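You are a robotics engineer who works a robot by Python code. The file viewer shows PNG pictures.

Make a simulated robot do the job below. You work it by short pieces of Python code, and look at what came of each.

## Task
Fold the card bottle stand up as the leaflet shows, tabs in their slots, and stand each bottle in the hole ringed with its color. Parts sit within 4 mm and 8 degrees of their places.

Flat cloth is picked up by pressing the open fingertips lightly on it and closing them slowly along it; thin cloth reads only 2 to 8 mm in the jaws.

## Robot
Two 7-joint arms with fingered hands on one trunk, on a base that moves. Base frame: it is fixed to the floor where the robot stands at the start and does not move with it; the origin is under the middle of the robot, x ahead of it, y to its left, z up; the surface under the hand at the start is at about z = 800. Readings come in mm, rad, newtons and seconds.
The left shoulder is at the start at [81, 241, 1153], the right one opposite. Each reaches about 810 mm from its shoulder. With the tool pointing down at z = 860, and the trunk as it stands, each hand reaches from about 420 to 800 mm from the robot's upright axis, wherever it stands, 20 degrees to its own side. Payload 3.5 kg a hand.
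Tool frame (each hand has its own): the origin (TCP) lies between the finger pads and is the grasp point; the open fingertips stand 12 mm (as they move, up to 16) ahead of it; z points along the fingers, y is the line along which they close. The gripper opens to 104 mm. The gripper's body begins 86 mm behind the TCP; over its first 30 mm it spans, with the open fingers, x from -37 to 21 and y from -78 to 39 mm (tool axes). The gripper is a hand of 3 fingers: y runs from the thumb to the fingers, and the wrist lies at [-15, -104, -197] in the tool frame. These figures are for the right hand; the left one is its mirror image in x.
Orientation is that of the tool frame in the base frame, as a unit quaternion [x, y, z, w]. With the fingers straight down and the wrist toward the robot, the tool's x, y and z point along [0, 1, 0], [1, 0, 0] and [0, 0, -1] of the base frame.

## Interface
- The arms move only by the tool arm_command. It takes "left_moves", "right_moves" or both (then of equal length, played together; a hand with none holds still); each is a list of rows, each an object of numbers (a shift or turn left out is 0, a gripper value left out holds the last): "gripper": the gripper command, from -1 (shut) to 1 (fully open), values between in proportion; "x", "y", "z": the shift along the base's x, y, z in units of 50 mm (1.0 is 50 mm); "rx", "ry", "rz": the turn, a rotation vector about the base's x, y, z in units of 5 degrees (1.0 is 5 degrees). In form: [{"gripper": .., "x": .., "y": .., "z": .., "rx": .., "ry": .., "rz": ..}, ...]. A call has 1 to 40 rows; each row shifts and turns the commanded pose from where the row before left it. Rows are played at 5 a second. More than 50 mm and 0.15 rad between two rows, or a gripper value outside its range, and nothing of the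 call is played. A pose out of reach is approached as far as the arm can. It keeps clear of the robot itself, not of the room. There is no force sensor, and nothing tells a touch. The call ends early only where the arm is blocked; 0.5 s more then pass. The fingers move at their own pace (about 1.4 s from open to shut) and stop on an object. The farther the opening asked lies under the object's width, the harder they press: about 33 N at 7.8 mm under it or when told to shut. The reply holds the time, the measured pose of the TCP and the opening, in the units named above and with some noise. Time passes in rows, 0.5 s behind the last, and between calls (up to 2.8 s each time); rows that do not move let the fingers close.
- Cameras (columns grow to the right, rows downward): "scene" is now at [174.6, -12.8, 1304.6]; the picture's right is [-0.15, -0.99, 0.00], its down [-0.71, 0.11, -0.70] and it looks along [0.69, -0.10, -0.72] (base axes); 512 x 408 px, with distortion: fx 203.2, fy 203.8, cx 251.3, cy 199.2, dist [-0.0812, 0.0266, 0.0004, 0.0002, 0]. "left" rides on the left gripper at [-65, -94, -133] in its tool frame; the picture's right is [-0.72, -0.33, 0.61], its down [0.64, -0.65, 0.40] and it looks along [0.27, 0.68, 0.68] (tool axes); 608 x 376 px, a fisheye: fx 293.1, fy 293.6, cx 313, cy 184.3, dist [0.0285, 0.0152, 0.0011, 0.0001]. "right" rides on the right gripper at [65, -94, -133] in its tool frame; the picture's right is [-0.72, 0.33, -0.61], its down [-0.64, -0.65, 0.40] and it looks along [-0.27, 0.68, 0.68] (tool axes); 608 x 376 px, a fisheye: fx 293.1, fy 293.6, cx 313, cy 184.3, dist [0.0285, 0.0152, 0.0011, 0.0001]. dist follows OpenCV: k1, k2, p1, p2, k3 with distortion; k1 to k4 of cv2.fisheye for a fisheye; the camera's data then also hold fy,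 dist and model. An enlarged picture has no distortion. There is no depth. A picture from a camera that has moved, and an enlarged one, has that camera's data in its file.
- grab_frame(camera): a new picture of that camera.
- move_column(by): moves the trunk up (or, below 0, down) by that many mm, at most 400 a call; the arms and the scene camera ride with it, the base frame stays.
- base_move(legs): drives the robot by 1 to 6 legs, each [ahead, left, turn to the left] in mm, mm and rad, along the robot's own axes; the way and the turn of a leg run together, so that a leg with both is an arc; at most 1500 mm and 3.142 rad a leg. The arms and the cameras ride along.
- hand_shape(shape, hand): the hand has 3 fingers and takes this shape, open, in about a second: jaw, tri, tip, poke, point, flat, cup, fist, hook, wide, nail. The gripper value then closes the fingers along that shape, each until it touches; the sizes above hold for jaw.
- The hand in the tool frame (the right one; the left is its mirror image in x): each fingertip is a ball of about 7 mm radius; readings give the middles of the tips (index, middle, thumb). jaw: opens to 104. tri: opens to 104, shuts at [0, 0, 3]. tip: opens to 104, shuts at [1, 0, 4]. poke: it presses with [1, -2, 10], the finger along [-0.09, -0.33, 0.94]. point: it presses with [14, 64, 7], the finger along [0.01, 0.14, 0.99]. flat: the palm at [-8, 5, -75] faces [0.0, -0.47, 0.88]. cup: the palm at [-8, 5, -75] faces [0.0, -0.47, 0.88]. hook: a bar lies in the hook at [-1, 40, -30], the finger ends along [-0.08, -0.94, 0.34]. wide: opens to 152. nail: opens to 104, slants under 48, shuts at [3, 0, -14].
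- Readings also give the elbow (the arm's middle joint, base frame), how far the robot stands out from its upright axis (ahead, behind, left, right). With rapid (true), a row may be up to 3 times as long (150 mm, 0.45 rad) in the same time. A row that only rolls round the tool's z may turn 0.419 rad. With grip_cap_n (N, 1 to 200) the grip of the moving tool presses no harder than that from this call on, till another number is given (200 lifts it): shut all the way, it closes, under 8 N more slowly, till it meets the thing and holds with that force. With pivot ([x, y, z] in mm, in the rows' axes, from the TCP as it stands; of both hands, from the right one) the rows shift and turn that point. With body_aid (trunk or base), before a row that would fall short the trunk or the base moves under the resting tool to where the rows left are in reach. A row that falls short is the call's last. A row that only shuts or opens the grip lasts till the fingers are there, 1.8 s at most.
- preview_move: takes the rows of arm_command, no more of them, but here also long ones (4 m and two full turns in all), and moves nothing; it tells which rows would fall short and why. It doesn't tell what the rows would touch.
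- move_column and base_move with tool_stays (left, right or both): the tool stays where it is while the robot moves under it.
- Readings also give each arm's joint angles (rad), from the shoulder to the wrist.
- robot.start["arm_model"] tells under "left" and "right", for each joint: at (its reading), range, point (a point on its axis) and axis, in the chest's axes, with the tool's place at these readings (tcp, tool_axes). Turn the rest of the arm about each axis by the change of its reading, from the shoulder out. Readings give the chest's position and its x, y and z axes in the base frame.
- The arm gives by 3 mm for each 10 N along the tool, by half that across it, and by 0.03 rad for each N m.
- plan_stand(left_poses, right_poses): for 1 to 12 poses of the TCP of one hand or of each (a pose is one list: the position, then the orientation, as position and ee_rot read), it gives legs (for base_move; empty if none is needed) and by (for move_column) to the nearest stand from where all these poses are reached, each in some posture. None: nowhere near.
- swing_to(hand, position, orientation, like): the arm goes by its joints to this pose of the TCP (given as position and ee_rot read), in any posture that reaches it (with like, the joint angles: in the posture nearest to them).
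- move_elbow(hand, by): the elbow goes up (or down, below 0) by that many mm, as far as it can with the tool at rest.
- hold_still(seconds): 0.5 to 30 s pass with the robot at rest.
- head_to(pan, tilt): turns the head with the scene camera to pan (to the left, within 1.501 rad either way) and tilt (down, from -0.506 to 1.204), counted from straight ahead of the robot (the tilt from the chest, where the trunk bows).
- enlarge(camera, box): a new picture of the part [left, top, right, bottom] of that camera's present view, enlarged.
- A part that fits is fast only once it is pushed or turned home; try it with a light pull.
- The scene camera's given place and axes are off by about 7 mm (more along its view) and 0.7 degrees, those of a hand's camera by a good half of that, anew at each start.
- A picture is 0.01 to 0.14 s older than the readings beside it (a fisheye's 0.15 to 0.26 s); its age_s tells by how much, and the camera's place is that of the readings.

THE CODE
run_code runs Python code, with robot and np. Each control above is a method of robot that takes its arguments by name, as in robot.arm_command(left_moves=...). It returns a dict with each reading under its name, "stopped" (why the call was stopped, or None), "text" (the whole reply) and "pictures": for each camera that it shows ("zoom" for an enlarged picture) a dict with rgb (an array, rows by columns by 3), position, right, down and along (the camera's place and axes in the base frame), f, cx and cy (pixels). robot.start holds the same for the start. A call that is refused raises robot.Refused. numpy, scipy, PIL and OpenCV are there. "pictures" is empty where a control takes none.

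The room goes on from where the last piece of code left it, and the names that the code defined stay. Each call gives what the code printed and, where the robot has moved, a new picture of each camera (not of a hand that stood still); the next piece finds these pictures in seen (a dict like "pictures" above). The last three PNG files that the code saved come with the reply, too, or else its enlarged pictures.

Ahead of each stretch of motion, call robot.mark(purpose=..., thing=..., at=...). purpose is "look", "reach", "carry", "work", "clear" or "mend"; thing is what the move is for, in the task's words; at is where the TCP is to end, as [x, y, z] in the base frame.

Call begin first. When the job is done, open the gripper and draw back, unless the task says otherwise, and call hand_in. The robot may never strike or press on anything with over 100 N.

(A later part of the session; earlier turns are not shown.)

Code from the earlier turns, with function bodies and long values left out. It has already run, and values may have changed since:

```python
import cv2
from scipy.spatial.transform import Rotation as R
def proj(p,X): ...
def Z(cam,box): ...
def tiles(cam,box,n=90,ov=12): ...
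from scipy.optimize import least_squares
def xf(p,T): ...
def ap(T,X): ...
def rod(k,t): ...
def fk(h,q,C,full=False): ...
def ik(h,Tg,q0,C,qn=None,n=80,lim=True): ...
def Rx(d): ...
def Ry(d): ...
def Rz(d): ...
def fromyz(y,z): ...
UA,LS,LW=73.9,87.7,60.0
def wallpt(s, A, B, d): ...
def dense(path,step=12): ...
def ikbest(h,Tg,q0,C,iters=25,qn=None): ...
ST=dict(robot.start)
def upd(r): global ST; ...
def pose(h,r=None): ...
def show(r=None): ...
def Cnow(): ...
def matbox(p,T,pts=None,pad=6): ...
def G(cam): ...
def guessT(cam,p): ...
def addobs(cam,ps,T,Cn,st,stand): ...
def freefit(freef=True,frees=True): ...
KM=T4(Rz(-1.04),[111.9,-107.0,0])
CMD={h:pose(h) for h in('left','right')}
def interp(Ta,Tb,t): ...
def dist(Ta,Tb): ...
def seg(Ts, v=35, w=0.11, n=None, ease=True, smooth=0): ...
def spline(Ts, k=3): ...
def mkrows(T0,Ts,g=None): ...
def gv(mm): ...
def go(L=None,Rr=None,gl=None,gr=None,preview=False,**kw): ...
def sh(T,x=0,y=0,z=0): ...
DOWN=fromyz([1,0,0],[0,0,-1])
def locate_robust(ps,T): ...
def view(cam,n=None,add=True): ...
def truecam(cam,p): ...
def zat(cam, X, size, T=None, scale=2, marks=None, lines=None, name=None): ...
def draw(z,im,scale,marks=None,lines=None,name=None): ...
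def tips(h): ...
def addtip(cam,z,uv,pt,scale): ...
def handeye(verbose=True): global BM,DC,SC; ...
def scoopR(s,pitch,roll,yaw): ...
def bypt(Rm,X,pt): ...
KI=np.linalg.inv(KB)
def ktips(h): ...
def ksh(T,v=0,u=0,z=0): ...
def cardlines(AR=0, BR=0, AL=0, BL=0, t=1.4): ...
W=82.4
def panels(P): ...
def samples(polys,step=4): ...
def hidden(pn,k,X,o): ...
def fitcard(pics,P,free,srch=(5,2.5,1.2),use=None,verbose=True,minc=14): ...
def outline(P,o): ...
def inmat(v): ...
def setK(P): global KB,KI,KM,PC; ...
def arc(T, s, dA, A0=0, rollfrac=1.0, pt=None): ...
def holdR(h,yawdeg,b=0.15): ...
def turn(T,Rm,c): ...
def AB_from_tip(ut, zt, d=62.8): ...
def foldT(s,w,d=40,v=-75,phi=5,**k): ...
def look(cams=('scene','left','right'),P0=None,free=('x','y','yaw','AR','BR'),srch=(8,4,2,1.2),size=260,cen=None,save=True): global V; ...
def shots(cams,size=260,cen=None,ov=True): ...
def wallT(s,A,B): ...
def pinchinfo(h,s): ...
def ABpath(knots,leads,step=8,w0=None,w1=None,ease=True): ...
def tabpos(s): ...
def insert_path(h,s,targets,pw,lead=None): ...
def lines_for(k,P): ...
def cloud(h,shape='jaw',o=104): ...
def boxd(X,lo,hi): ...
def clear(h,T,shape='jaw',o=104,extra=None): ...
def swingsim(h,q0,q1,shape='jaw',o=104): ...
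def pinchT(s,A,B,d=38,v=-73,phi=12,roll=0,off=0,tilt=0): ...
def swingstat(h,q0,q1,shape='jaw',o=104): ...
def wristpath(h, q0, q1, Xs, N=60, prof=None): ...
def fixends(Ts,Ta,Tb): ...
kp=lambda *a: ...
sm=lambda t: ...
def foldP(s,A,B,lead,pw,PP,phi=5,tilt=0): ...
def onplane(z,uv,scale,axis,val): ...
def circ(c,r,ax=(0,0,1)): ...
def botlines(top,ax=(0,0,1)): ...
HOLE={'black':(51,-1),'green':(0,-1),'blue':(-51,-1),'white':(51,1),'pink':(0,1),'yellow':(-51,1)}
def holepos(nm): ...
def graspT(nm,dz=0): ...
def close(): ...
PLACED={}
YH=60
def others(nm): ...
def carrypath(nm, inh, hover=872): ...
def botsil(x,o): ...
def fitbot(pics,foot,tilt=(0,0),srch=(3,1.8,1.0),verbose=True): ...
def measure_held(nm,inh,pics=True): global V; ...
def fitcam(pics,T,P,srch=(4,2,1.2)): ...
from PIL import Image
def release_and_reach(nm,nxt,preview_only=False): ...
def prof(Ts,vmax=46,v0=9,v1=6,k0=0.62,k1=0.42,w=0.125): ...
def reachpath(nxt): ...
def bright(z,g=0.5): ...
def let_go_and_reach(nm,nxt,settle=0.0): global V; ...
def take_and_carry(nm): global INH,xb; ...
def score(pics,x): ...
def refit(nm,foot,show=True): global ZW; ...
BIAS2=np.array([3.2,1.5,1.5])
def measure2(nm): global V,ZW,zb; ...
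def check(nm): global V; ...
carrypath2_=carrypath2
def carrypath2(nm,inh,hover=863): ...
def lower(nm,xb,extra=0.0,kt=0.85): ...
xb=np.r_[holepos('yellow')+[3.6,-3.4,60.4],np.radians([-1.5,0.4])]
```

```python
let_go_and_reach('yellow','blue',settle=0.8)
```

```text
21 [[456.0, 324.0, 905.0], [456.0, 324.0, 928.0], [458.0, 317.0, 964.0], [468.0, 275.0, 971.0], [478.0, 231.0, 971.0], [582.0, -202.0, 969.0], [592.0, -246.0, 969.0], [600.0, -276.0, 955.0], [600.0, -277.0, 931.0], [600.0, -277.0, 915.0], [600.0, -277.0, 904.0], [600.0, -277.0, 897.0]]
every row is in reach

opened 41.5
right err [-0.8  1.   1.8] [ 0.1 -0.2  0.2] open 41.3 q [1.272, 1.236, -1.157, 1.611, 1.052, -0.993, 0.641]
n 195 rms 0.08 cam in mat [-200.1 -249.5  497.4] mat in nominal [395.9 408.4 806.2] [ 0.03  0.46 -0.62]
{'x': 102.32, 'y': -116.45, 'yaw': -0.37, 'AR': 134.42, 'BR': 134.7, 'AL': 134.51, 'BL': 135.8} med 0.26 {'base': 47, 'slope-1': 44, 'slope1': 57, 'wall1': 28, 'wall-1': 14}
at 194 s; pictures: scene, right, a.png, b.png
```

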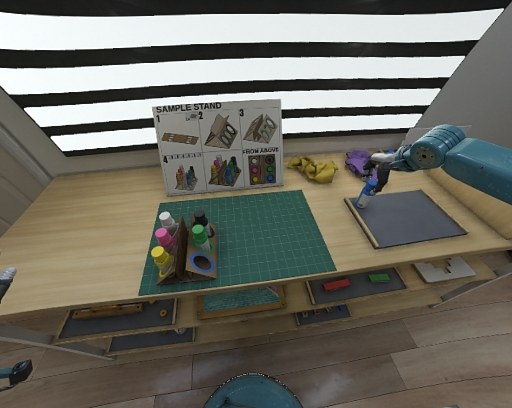

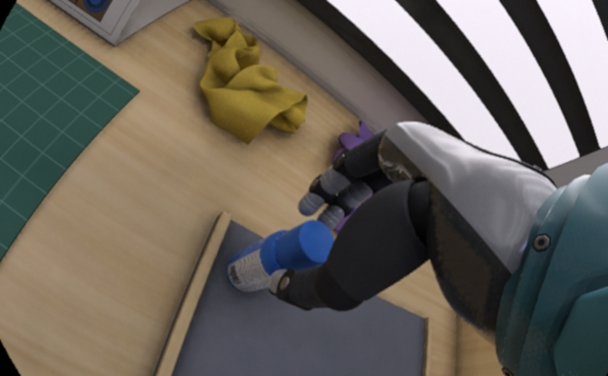

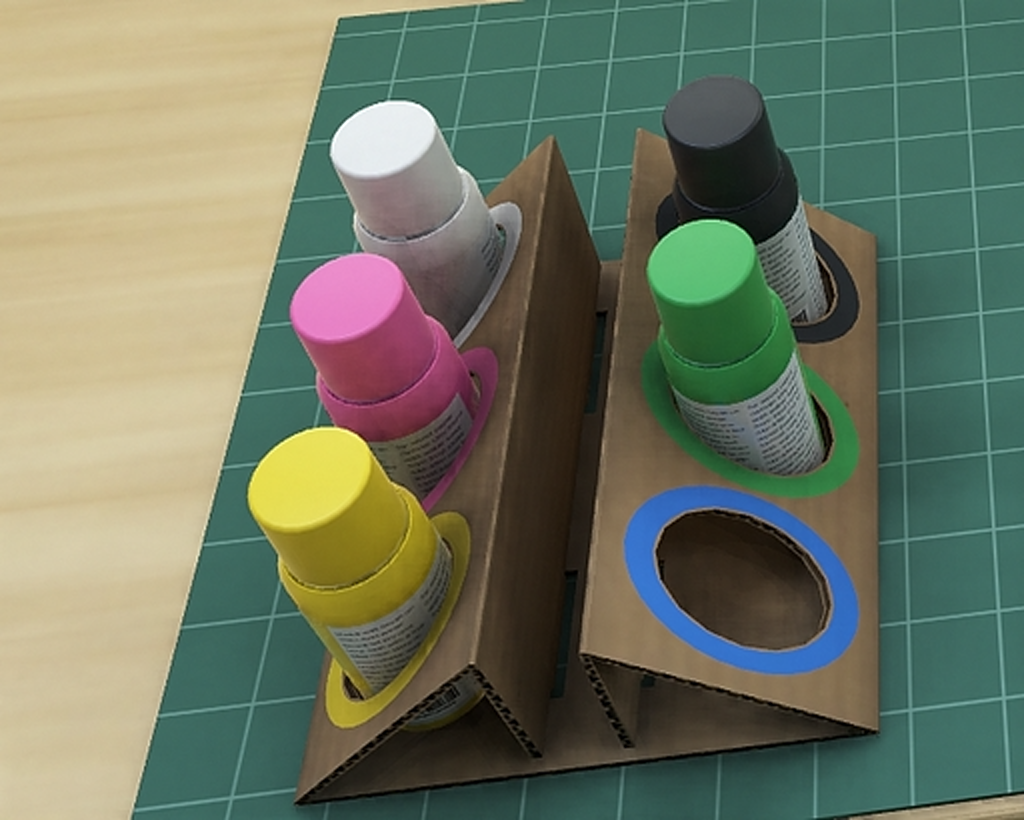

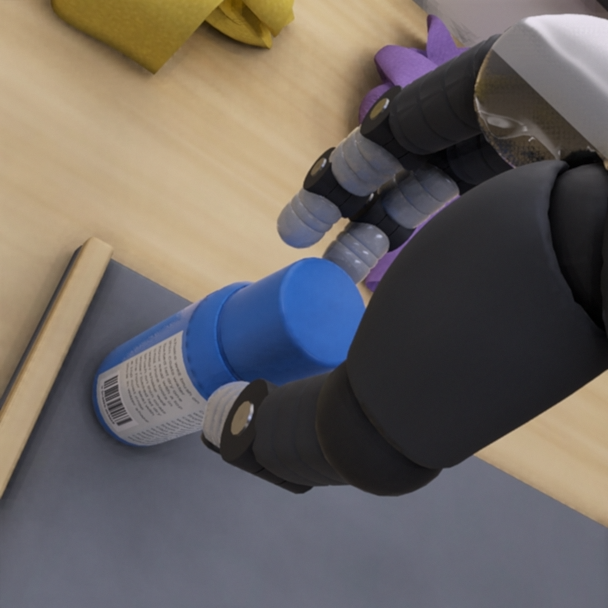

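```python
take_and_carry('blue')
```

```text
carry heights 60 40 gap 15.7
19 [[600.0, -277.0, 907.0], [600.0, -276.0, 924.0], [597.0, -267.0, 948.0], [586.0, -229.0, 961.0], [574.0, -186.0, 964.0], [562.0, -144.0, 967.0], [490.0, 110.0, 985.0], [479.0, 153.0, 988.0], [467.0, 192.0, 991.0], [460.0, 220.0, 991.0], [455.0, 235.0, 982.0], [455.0, 235.0, 969.0], [455.0, 235.0, 960.0], [455.0, 235.0, 954.0]]
every row is in reach

closed 19.5 [[6.2, 15.4, 4.1], [-11.7, 15.1, 4.4], [-0.6, -21.0, 3.5]] [598.8, -276.0, 899.1]
right err [-0.4  1.7  1.4] [ 0.1  0.3 -0.3] open 17.7 q [1.499, 0.321, -1.323, 1.953, 1.084, -1.255, 0.56]
n 159 rms 0.084 cam in mat [-200.8 -249.4  498.9] mat in nominal [395.8 408.4 806.3] [ 0.04  0.46 -0.62]
n 42 rms 0.048 cam in mat [ -56.6 -211.5  293.4] mat in nominal [413.7 396.  795.4] [-0.24 -0.09 -1.16]
{'x': 102.27, 'y': -116.25, 'yaw': -0.23, 'AR': 134.42, 'BR': 134.7, 'AL': 134.51, 'BL': 135.8} med 0.2 {'slope-1': 58, 'slope1': 92, 'wall1': 33, 'base': 64, 'wall-1': 26}
18.05 [-3.  -1.3 60.2] [ 0.5 -0.3]
17.98 [-3.  -1.3 60.2] [ 0.4 -0.3]
17.97 [-3.  -1.2 60.2] [ 0.4 -0.3]
 dz -3 16.0 [-1.6 -0.8 57.2] [ 0.8 -0. ]
 dz -1.5 16.91 [-2.3 -1.  58.7] [ 0.5 -0.2]
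 dz 1.5 18.79 [-3.7 -1.5 61.7] [ 0.3 -0.5]
 dz 3 18.69 [-4.3 -1.8 63.2] [ 0.1 -0.7]
at 200 s; pictures: scene, right, a.png, b.png
```

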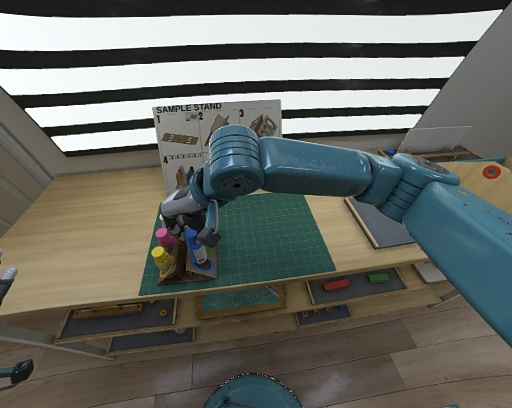

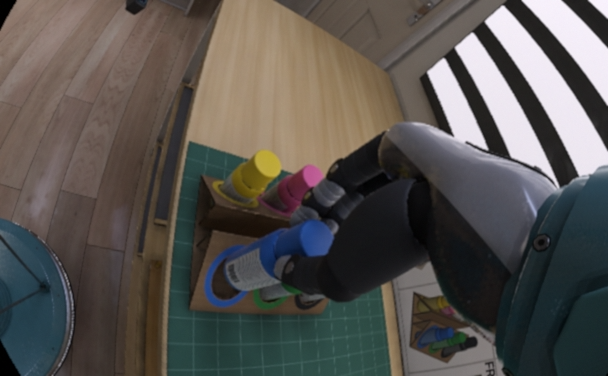

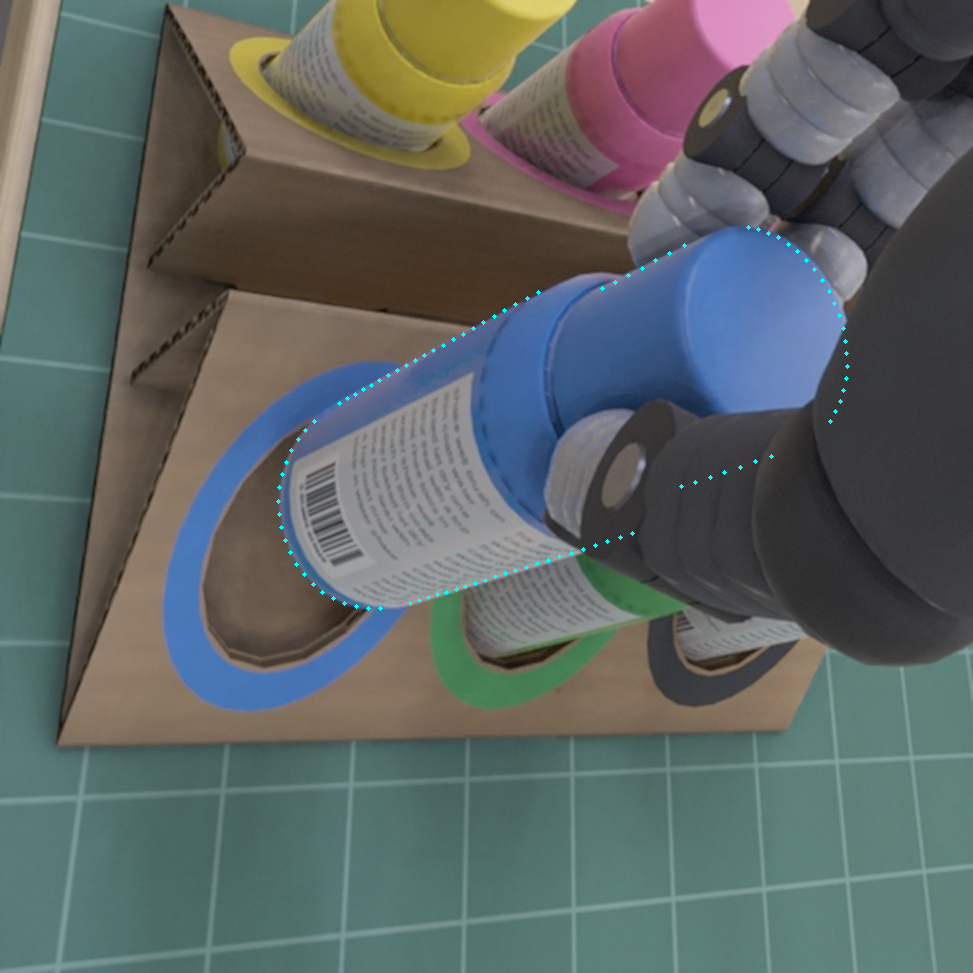

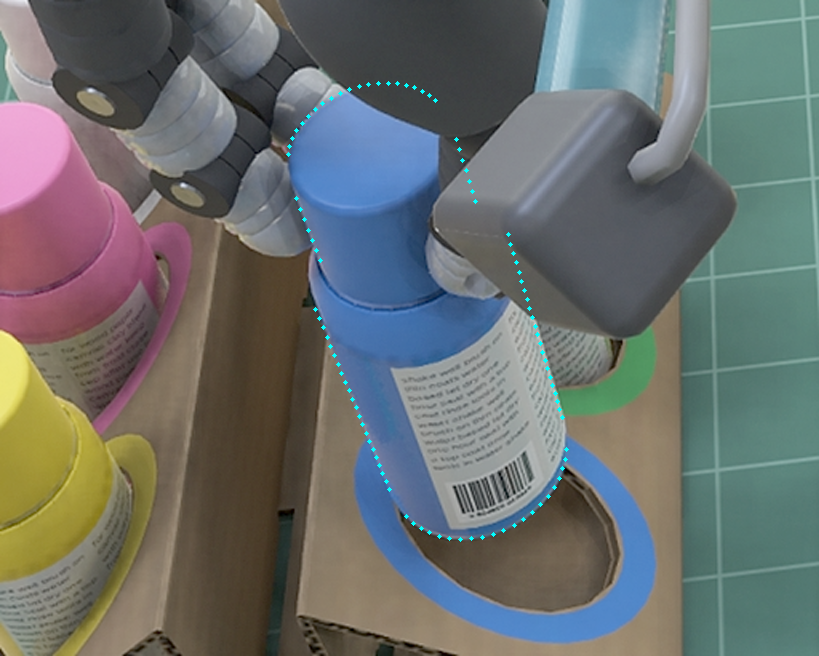

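```python
xb=np.r_[holepos('blue')+[-3.3,-1.3,61.0],np.radians([0.35,-0.35])]
ok=lower('blue',xb); check('blue')
```

```text
shift [  3.3   1.3 -61. ] axis after [ 9.e-04 -9.e-04  1.e+00]
right err [ 0.8 -0.6  1.3] [ 0.2 -0.  -0.1] open 17.7 q [1.454, 0.33, -1.389, 1.936, 1.007, -1.187, 0.559]
right err [ 0.3 -0.4  2.3] [ 0.2 -0.  -0.1] open 17.8 q [1.408, 0.33, -1.417, 1.92, 0.956, -1.154, 0.553]
n 109 rms 0.074 cam in mat [-200.8 -249.8  496.8] mat in nominal [395.9 408.5 806.5] [ 0.03  0.52 -0.64]
n 40 rms 0.045 cam in mat [ -54.4 -209.7  231.6] mat in nominal [412.8 395.9 796.5] [-0.24 -0.06 -1.09]
{'x': 102.23, 'y': -116.34, 'yaw': -0.17, 'AR': 134.42, 'BR': 134.7, 'AL': 134.51, 'BL': 135.8} med 0.2 {'base': 32, 'slope-1': 22, 'slope1': 45, 'wall-1': 10, 'wall1': 10}
at 202 s; pictures: scene, right, a.png, b.png
```

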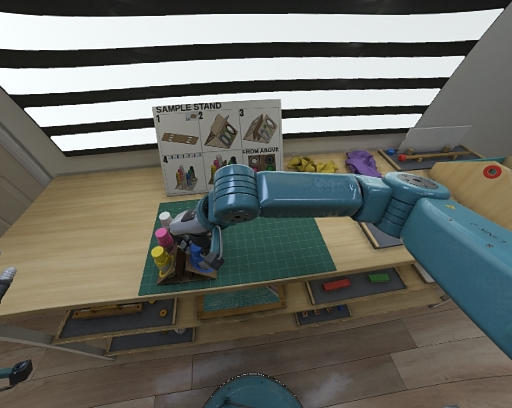

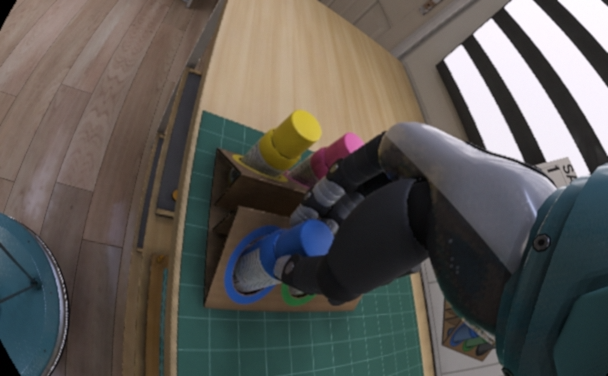

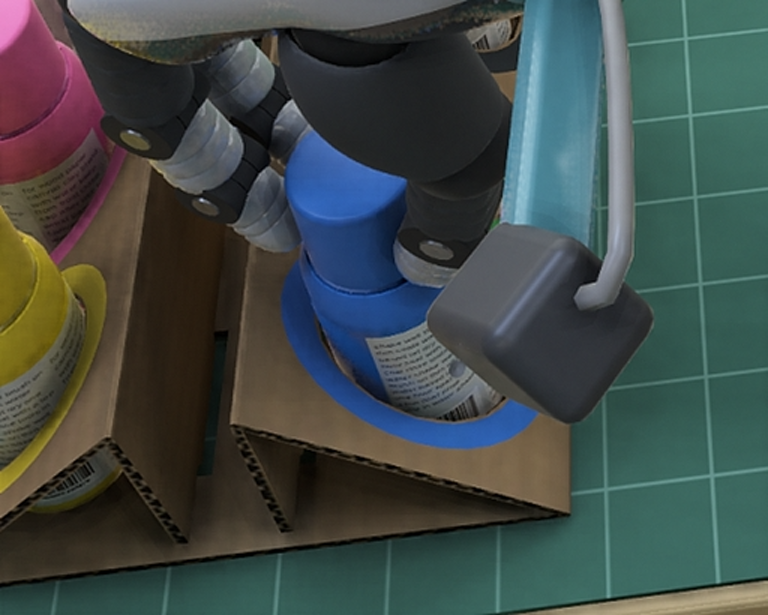

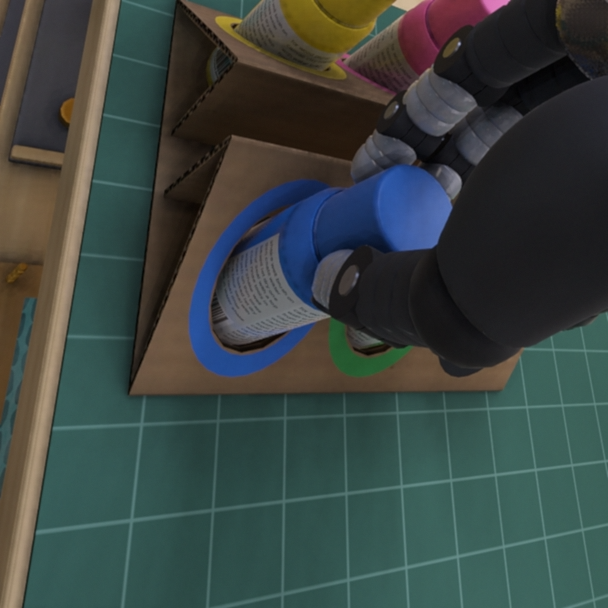

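```python
T0=sh(CMD['right'],0,0,-0.5)
Te=T0.copy(); Te[:3,:3]=Rz(45)@DOWN; Te[:3,3]=[440,10,1000]
a=interp(T0,Te,0.05); a[:3,3]=T0[:3,3]+[0,0,85]
p=prof(spline([T0,sh(T0,0,0,42),a,interp(a,Te,0.4),Te],4),v1=9)
rows=mkrows(T0,p,gv(42))
for T,r_ in zip(p,rows):
    r_['gripper']=1.0 if T[2,3]>965 else gv(42)
print([(T[:3,3].round(0).tolist(),round(r_['gripper'],2)) for T,r_ in zip(p,rows)])
r=robot.preview_move(right_moves=rows); print(r['text'][:22]); assert r['text'].startswith('every row')
robot.mark(purpose='clear',thing='blue bottle',at=[440.,10.,1000.])
upd(robot.arm_command(right_moves=mkrows(CMD['right'],[T0],None)+[{'gripper':gv(42)}])); print('opened',ST['right_opening']); assert ST['right_opening']>36
r=upd(robot.arm_command(right_moves=rows)); CMD['right']=Te; print(r['stopped'],ST['right_position'],ST['right_opening'],ST['left_opening'])
PLACED['blue']=holepos('blue')
V={k:view(k,add=False) for k in('scene','right')}
zat('scene',holepos('pink')+[0,-30,45],108,T=V['scene']['T'],name='a.png')
zat('right',holepos('green')+[0,30,40],190,T=V['right']['T'],scale=1.6,name='b.png')
z=Z('scene',[145,92,290,205]); Image.fromarray(z['rgb']).resize((1024,int(1024*z['rgb'].shape[0]/z['rgb'].shape[1])),Image.BICUBIC).save('c.png')
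```

```text
[([458.0, 237.0, 905.0], -0.19), ([458.0, 237.0, 928.0], -0.19), ([458.0, 233.0, 968.0], 1.0), ([455.0, 191.0, 982.0], 1.0), ([451.0, 146.0, 987.0], 1.0), ([447.0, 101.0, 991.0], 1.0), ([444.0, 63.0, 995.0], 1.0), ([442.0, 37.0, 997.0], 1.0), ([441.0, 21.0, 999.0], 1.0), ([440.0, 10.0, 1000.0], 1.0)]
every row is in reach

opened 42.3
None [437.7, 8.2, 1001.4] 97.7 99.0
n 189 rms 0.079 cam in mat [-200.6 -249.6  498.4] mat in nominal [395.9 408.4 806.2] [ 0.03  0.46 -0.62]
n 128 rms 0.075 cam in mat [ -79.6 -408.3  338.4] mat in nominal [413.1 394.9 794.8] [-0.25  0.01 -1.13]
at 220 s; pictures: scene, right, a.png, b.png, c.png
```

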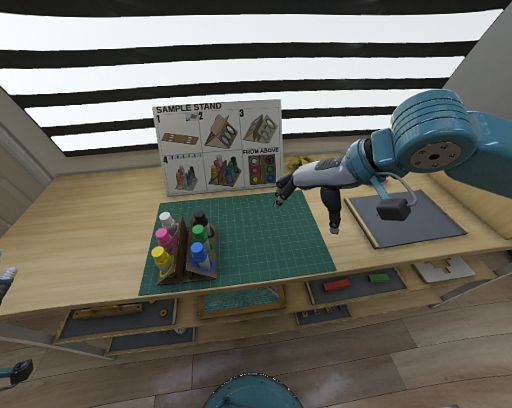

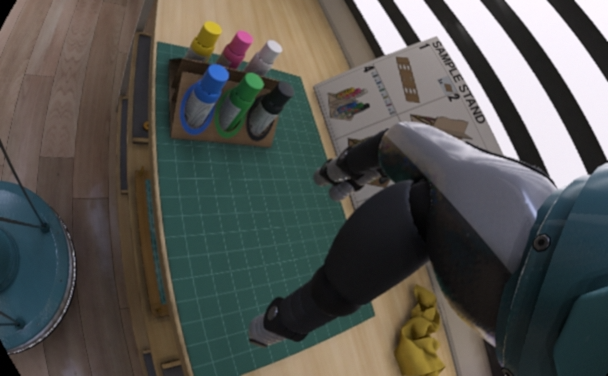

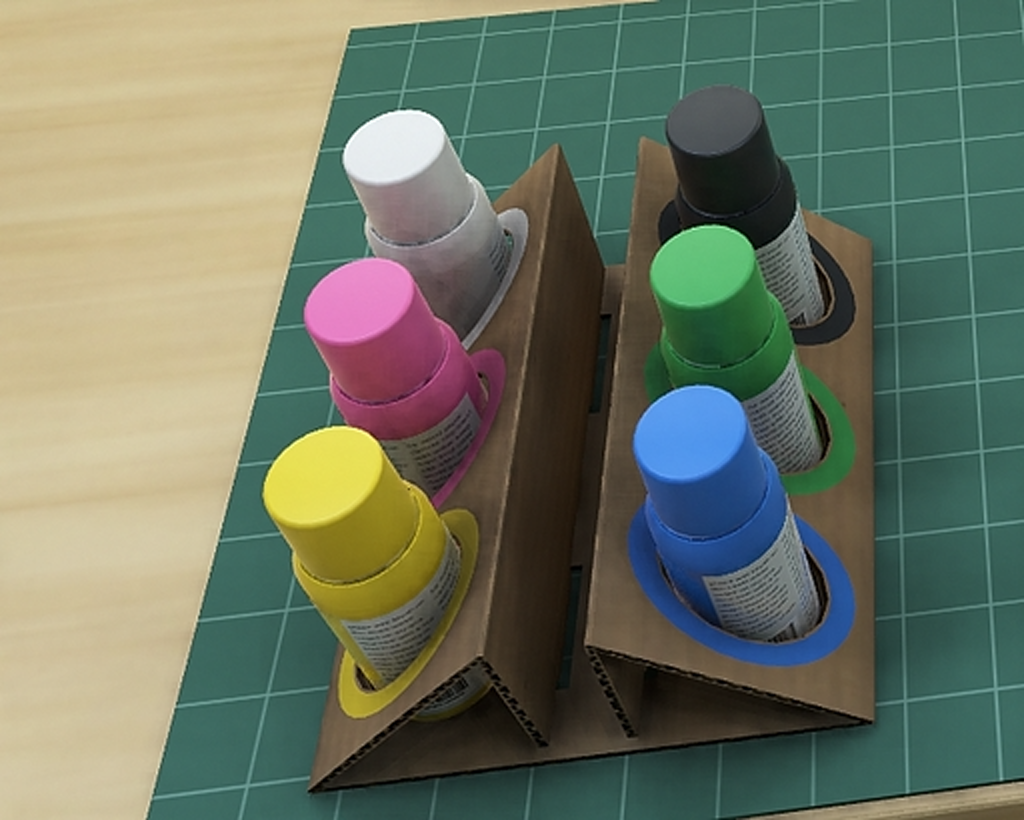

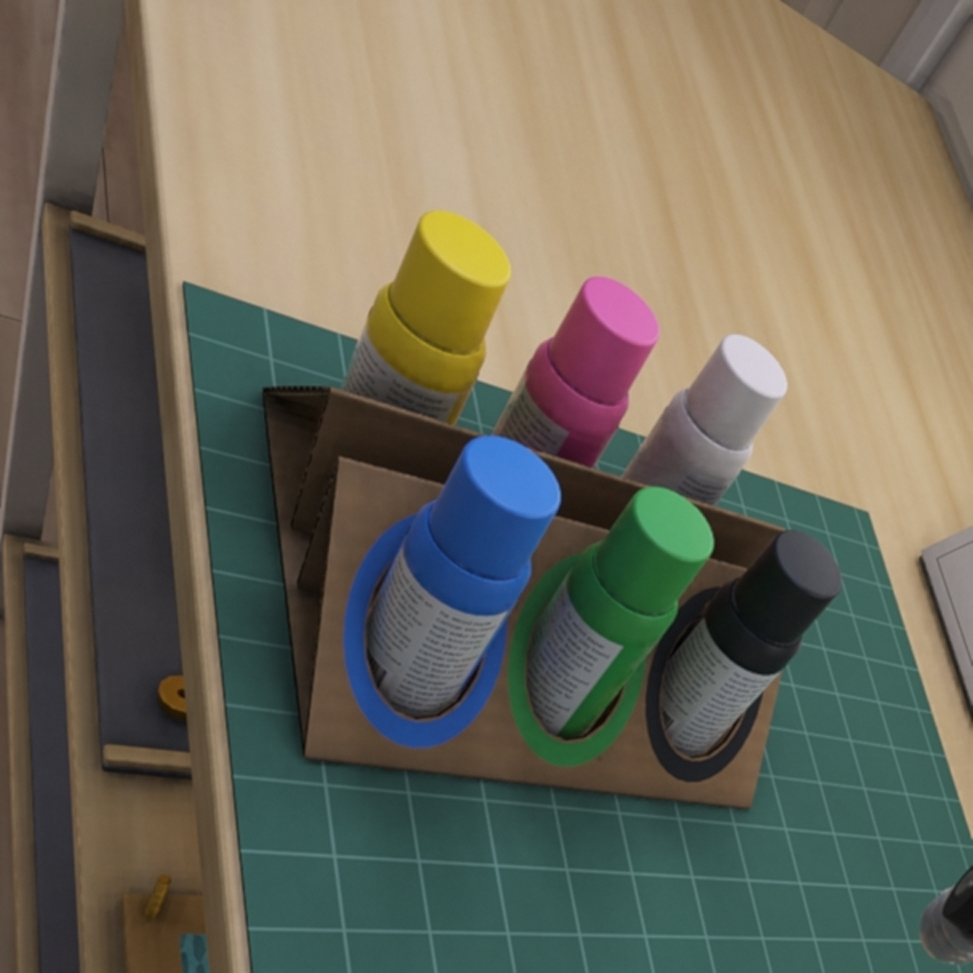

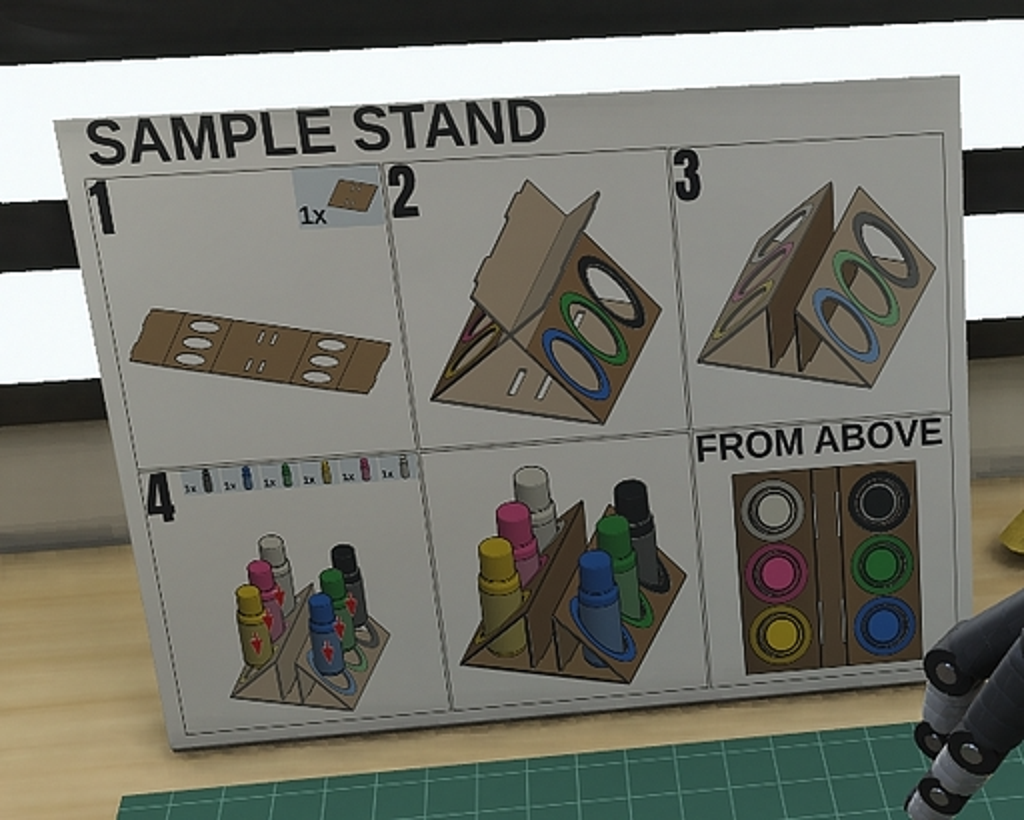

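```python
print(r['text'][:600])
cs=[]
for k in V:
    pts=ap(KM,[[a,b,c] for a in(-W,W) for b,c in((-UA,0),(UA,0),(0,65))]); box=matbox(V[k]['p'],V[k]['T'],pts,pad=8)
    cs+=[xf(p,V[k]['T']) for p in tiles(k,box,n=90 if k=='scene' else 200)]
setK(fitcard(cs,PC,['x','y','yaw','AR','AL'],srch=(3,1.5,1.0)))
zs=[bright(zat('scene',holepos('pink')+[0,-40,50],92,T=V['scene']['T'])[0],.7),bright(zat('right',holepos('green')+[0,40,55],135,T=V['right']['T'])[0],.7)]
# cap-top circles: two-camera fit
def capfit(c0):
    x=np.array(c0,float); t=np.radians(np.arange(0,360,8)); C=np.c_[np.cos(t),np.sin(t),0*t]
    for sr in(2.5,1.5,1.0):
        M=[]
        for p in zs:
            im=cv2.GaussianBlur(p['rgb'].astype(np.float32),(0,0),0.9); d=p['position']-x; d[2]=0; d/=np.linalg.norm(d); sel=np.where(C@d<0.15)[0]
            uv=proj(p,x+13.2*C[sel]); n=proj(p,x+13.6*C[sel])-uv; n/=np.linalg.norm(n,axis=1)[:,None]; px=p['f']/((x-p['position'])@p['along']); U=[]
            for i in range(len(sel)):
                ts=np.arange(-sr*px-2,sr*px+2.01,.5); pts=(uv[i]+ts[:,None]*n[i]).astype(np.float32); pr=cv2.remap(im,pts[None,:,0],pts[None,:,1],cv2.INTER_LINEAR)[0]
                g=np.linalg.norm(pr[4:]-pr[:-4],axis=1); U.append(uv[i]+ts[int(g.argmax())+2]*n[i])
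            M.append((p,sel,np.array(U),n,px))
        s=least_squares(lambda y:np.concatenate([((proj(p,y+13.2*C[sel])-U)*n).sum(1)/px for p,sel,U,n,px in M]),x,loss='cauchy',f_scale=0.4); x=s.x
    return x,np.median(np.abs(s.fun))
for nm in HOLE:
    c,e=capfit(holepos(nm)+[0,0,103.2]); print(nm,'cap top - hole foot',(c-holepos(nm)).round(1),'med',round(e,2))
z=Z('scene',[150,250,225,292]); Image.fromarray(bright(z,.7)['rgb']).resize((1100,int(1100*z['rgb'].shape[0]/z['rgb'].shape[1])),Image.BICUBIC).save('a.png')
Image.fromarray(np.vstack([robot.start['pictures']['scene']['rgb'],G('scene')['rgb']])).resize((768,1224),Image.BICUBIC).save('b.png')
```

```text
time: 206.2
left_position: [400.9, 523.7, 1012.0]
left_ee_rot: [0.565, 0.271, 0.672, 0.394]
left_opening: 99.0
left_shape: jaw
left_fingertips: [[-7.0, 58.5, 3.1], [11.5, 58.3, 3.6], [0.0, -59.1, 1.4]]
left_joint angles: [0.613, 1.553, -1.541, 2.046, 1.059, 1.646, -1.005]
left_elbow: [117.9, 713.5, 1124.5]
right_position: [437.7, 8.2, 1001.4]
right_ee_rot: [0.384, 0.923, -0.002, 0.001]
right_opening: 97.7
right_shape: jaw
right_fingertips: [[6.1, 57.9, 2.8], [-10.9, 58.7, 3.6], [-0.3, -58.9, 2.0]]
right_joint angles: [1.487, 1.091, -1.098, 2.365, 1.367, -1.255, 0.492]
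right_elbow: [268.7, -322
{'x': 102.32, 'y': -116.64, 'yaw': -0.32, 'AR': 134.4, 'BR': 134.7, 'AL': 134.33, 'BL': 135.8} med 0.18 {'base': 66, 'slope-1': 77, 'slope1': 62, 'wall1': 36, 'wall-1': 9}
black cap top - hole foot [ -0.8  -0.8 102.5] med 0.23
green cap top - hole foot [ -1.   -0.8 102.9] med 0.05
blue cap top - hole foot [-1.000e-01 -6.000e-01  1.029e+02] med 0.1
white cap top - hole foot [  0.3   0.4 102.8] med 0.1
pink cap top - hole foot [ -0.7   0.4 102.7] med 0.07
yellow cap top - hole foot [ -0.8  -0.5 102.7] med 0.12
at 228 s; pictures: a.png, b.png
```

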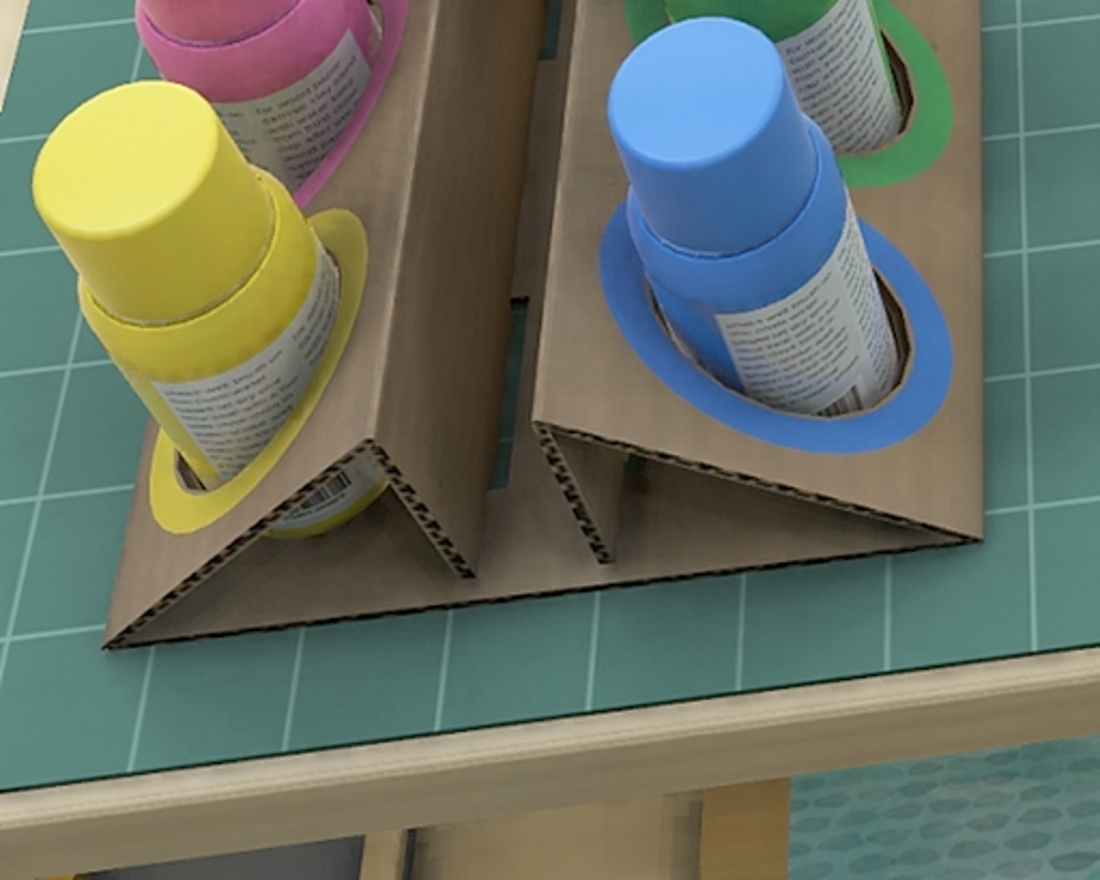

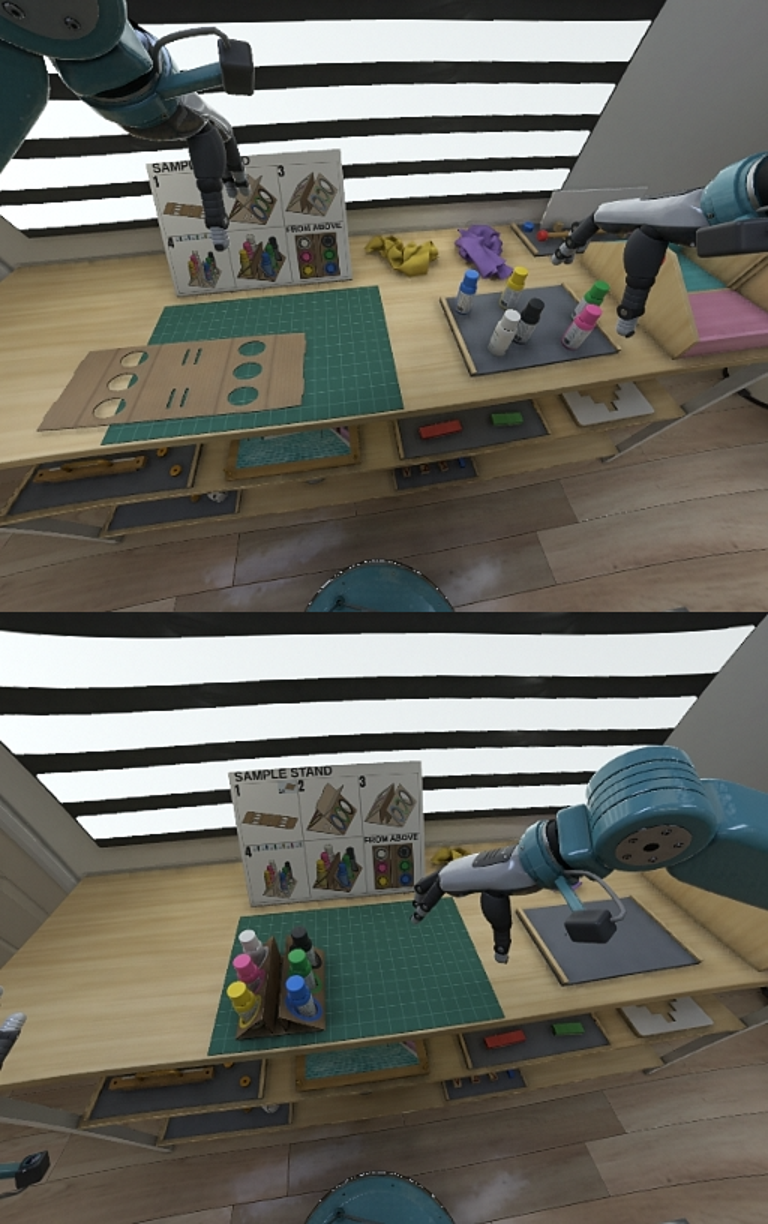

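```python
V={k:view(k,add=False) for k in('scene','right')}
zs=[bright(zat('scene',holepos('pink')+[0,-40,50],92,T=V['scene']['T'])[0],.7),bright(zat('right',holepos('green')+[0,40,55],135,T=V['right']['T'])[0],.7)]
P=fitcard([zs[0],zs[1]],PC,['x','y','yaw','AR','AL'],srch=(3,1.5,1.0))
for nm in HOLE:
    c,e=capfit(holepos(nm)+[0,0,103.2]); print(nm,[round(float(v),1) for v in c-holepos(nm)])
g=robot.grab_frame(camera='scene'); print(g['text'][:700])
Image.fromarray(zs[0]['rgb']).save('a.png')
```

```text
n 189 rms 0.079 cam in mat [-200.6 -249.6  498.4] mat in nominal [395.9 408.4 806.2] [ 0.03  0.46 -0.62]
n 128 rms 0.077 cam in mat [ -79.6 -408.4  338.4] mat in nominal [413.1 394.9 794.7] [-0.25  0.01 -1.13]
{'x': 102.32, 'y': -116.64, 'yaw': -0.32, 'AR': 134.4, 'BR': 134.7, 'AL': 134.33, 'BL': 135.8} med 0.0 {}
black [-0.9, -0.9, 102.6]
green [-1.0, -0.8, 102.9]
blue [-0.0, -0.6, 102.8]
white [0.3, 0.5, 102.7]
pink [-0.7, 0.4, 102.7]
yellow [-0.8, -0.5, 102.6]
taken
at 242 s; pictures: a.png
```

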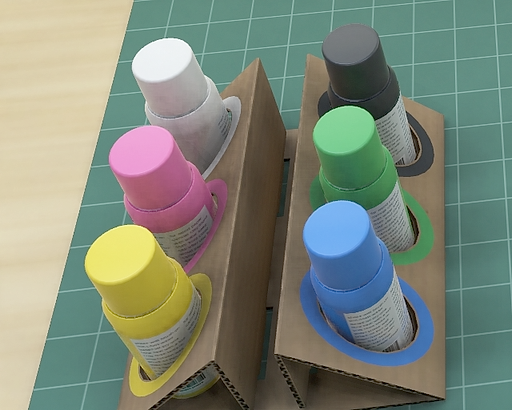

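Request:
hand_in()

```text
Handed in.
```

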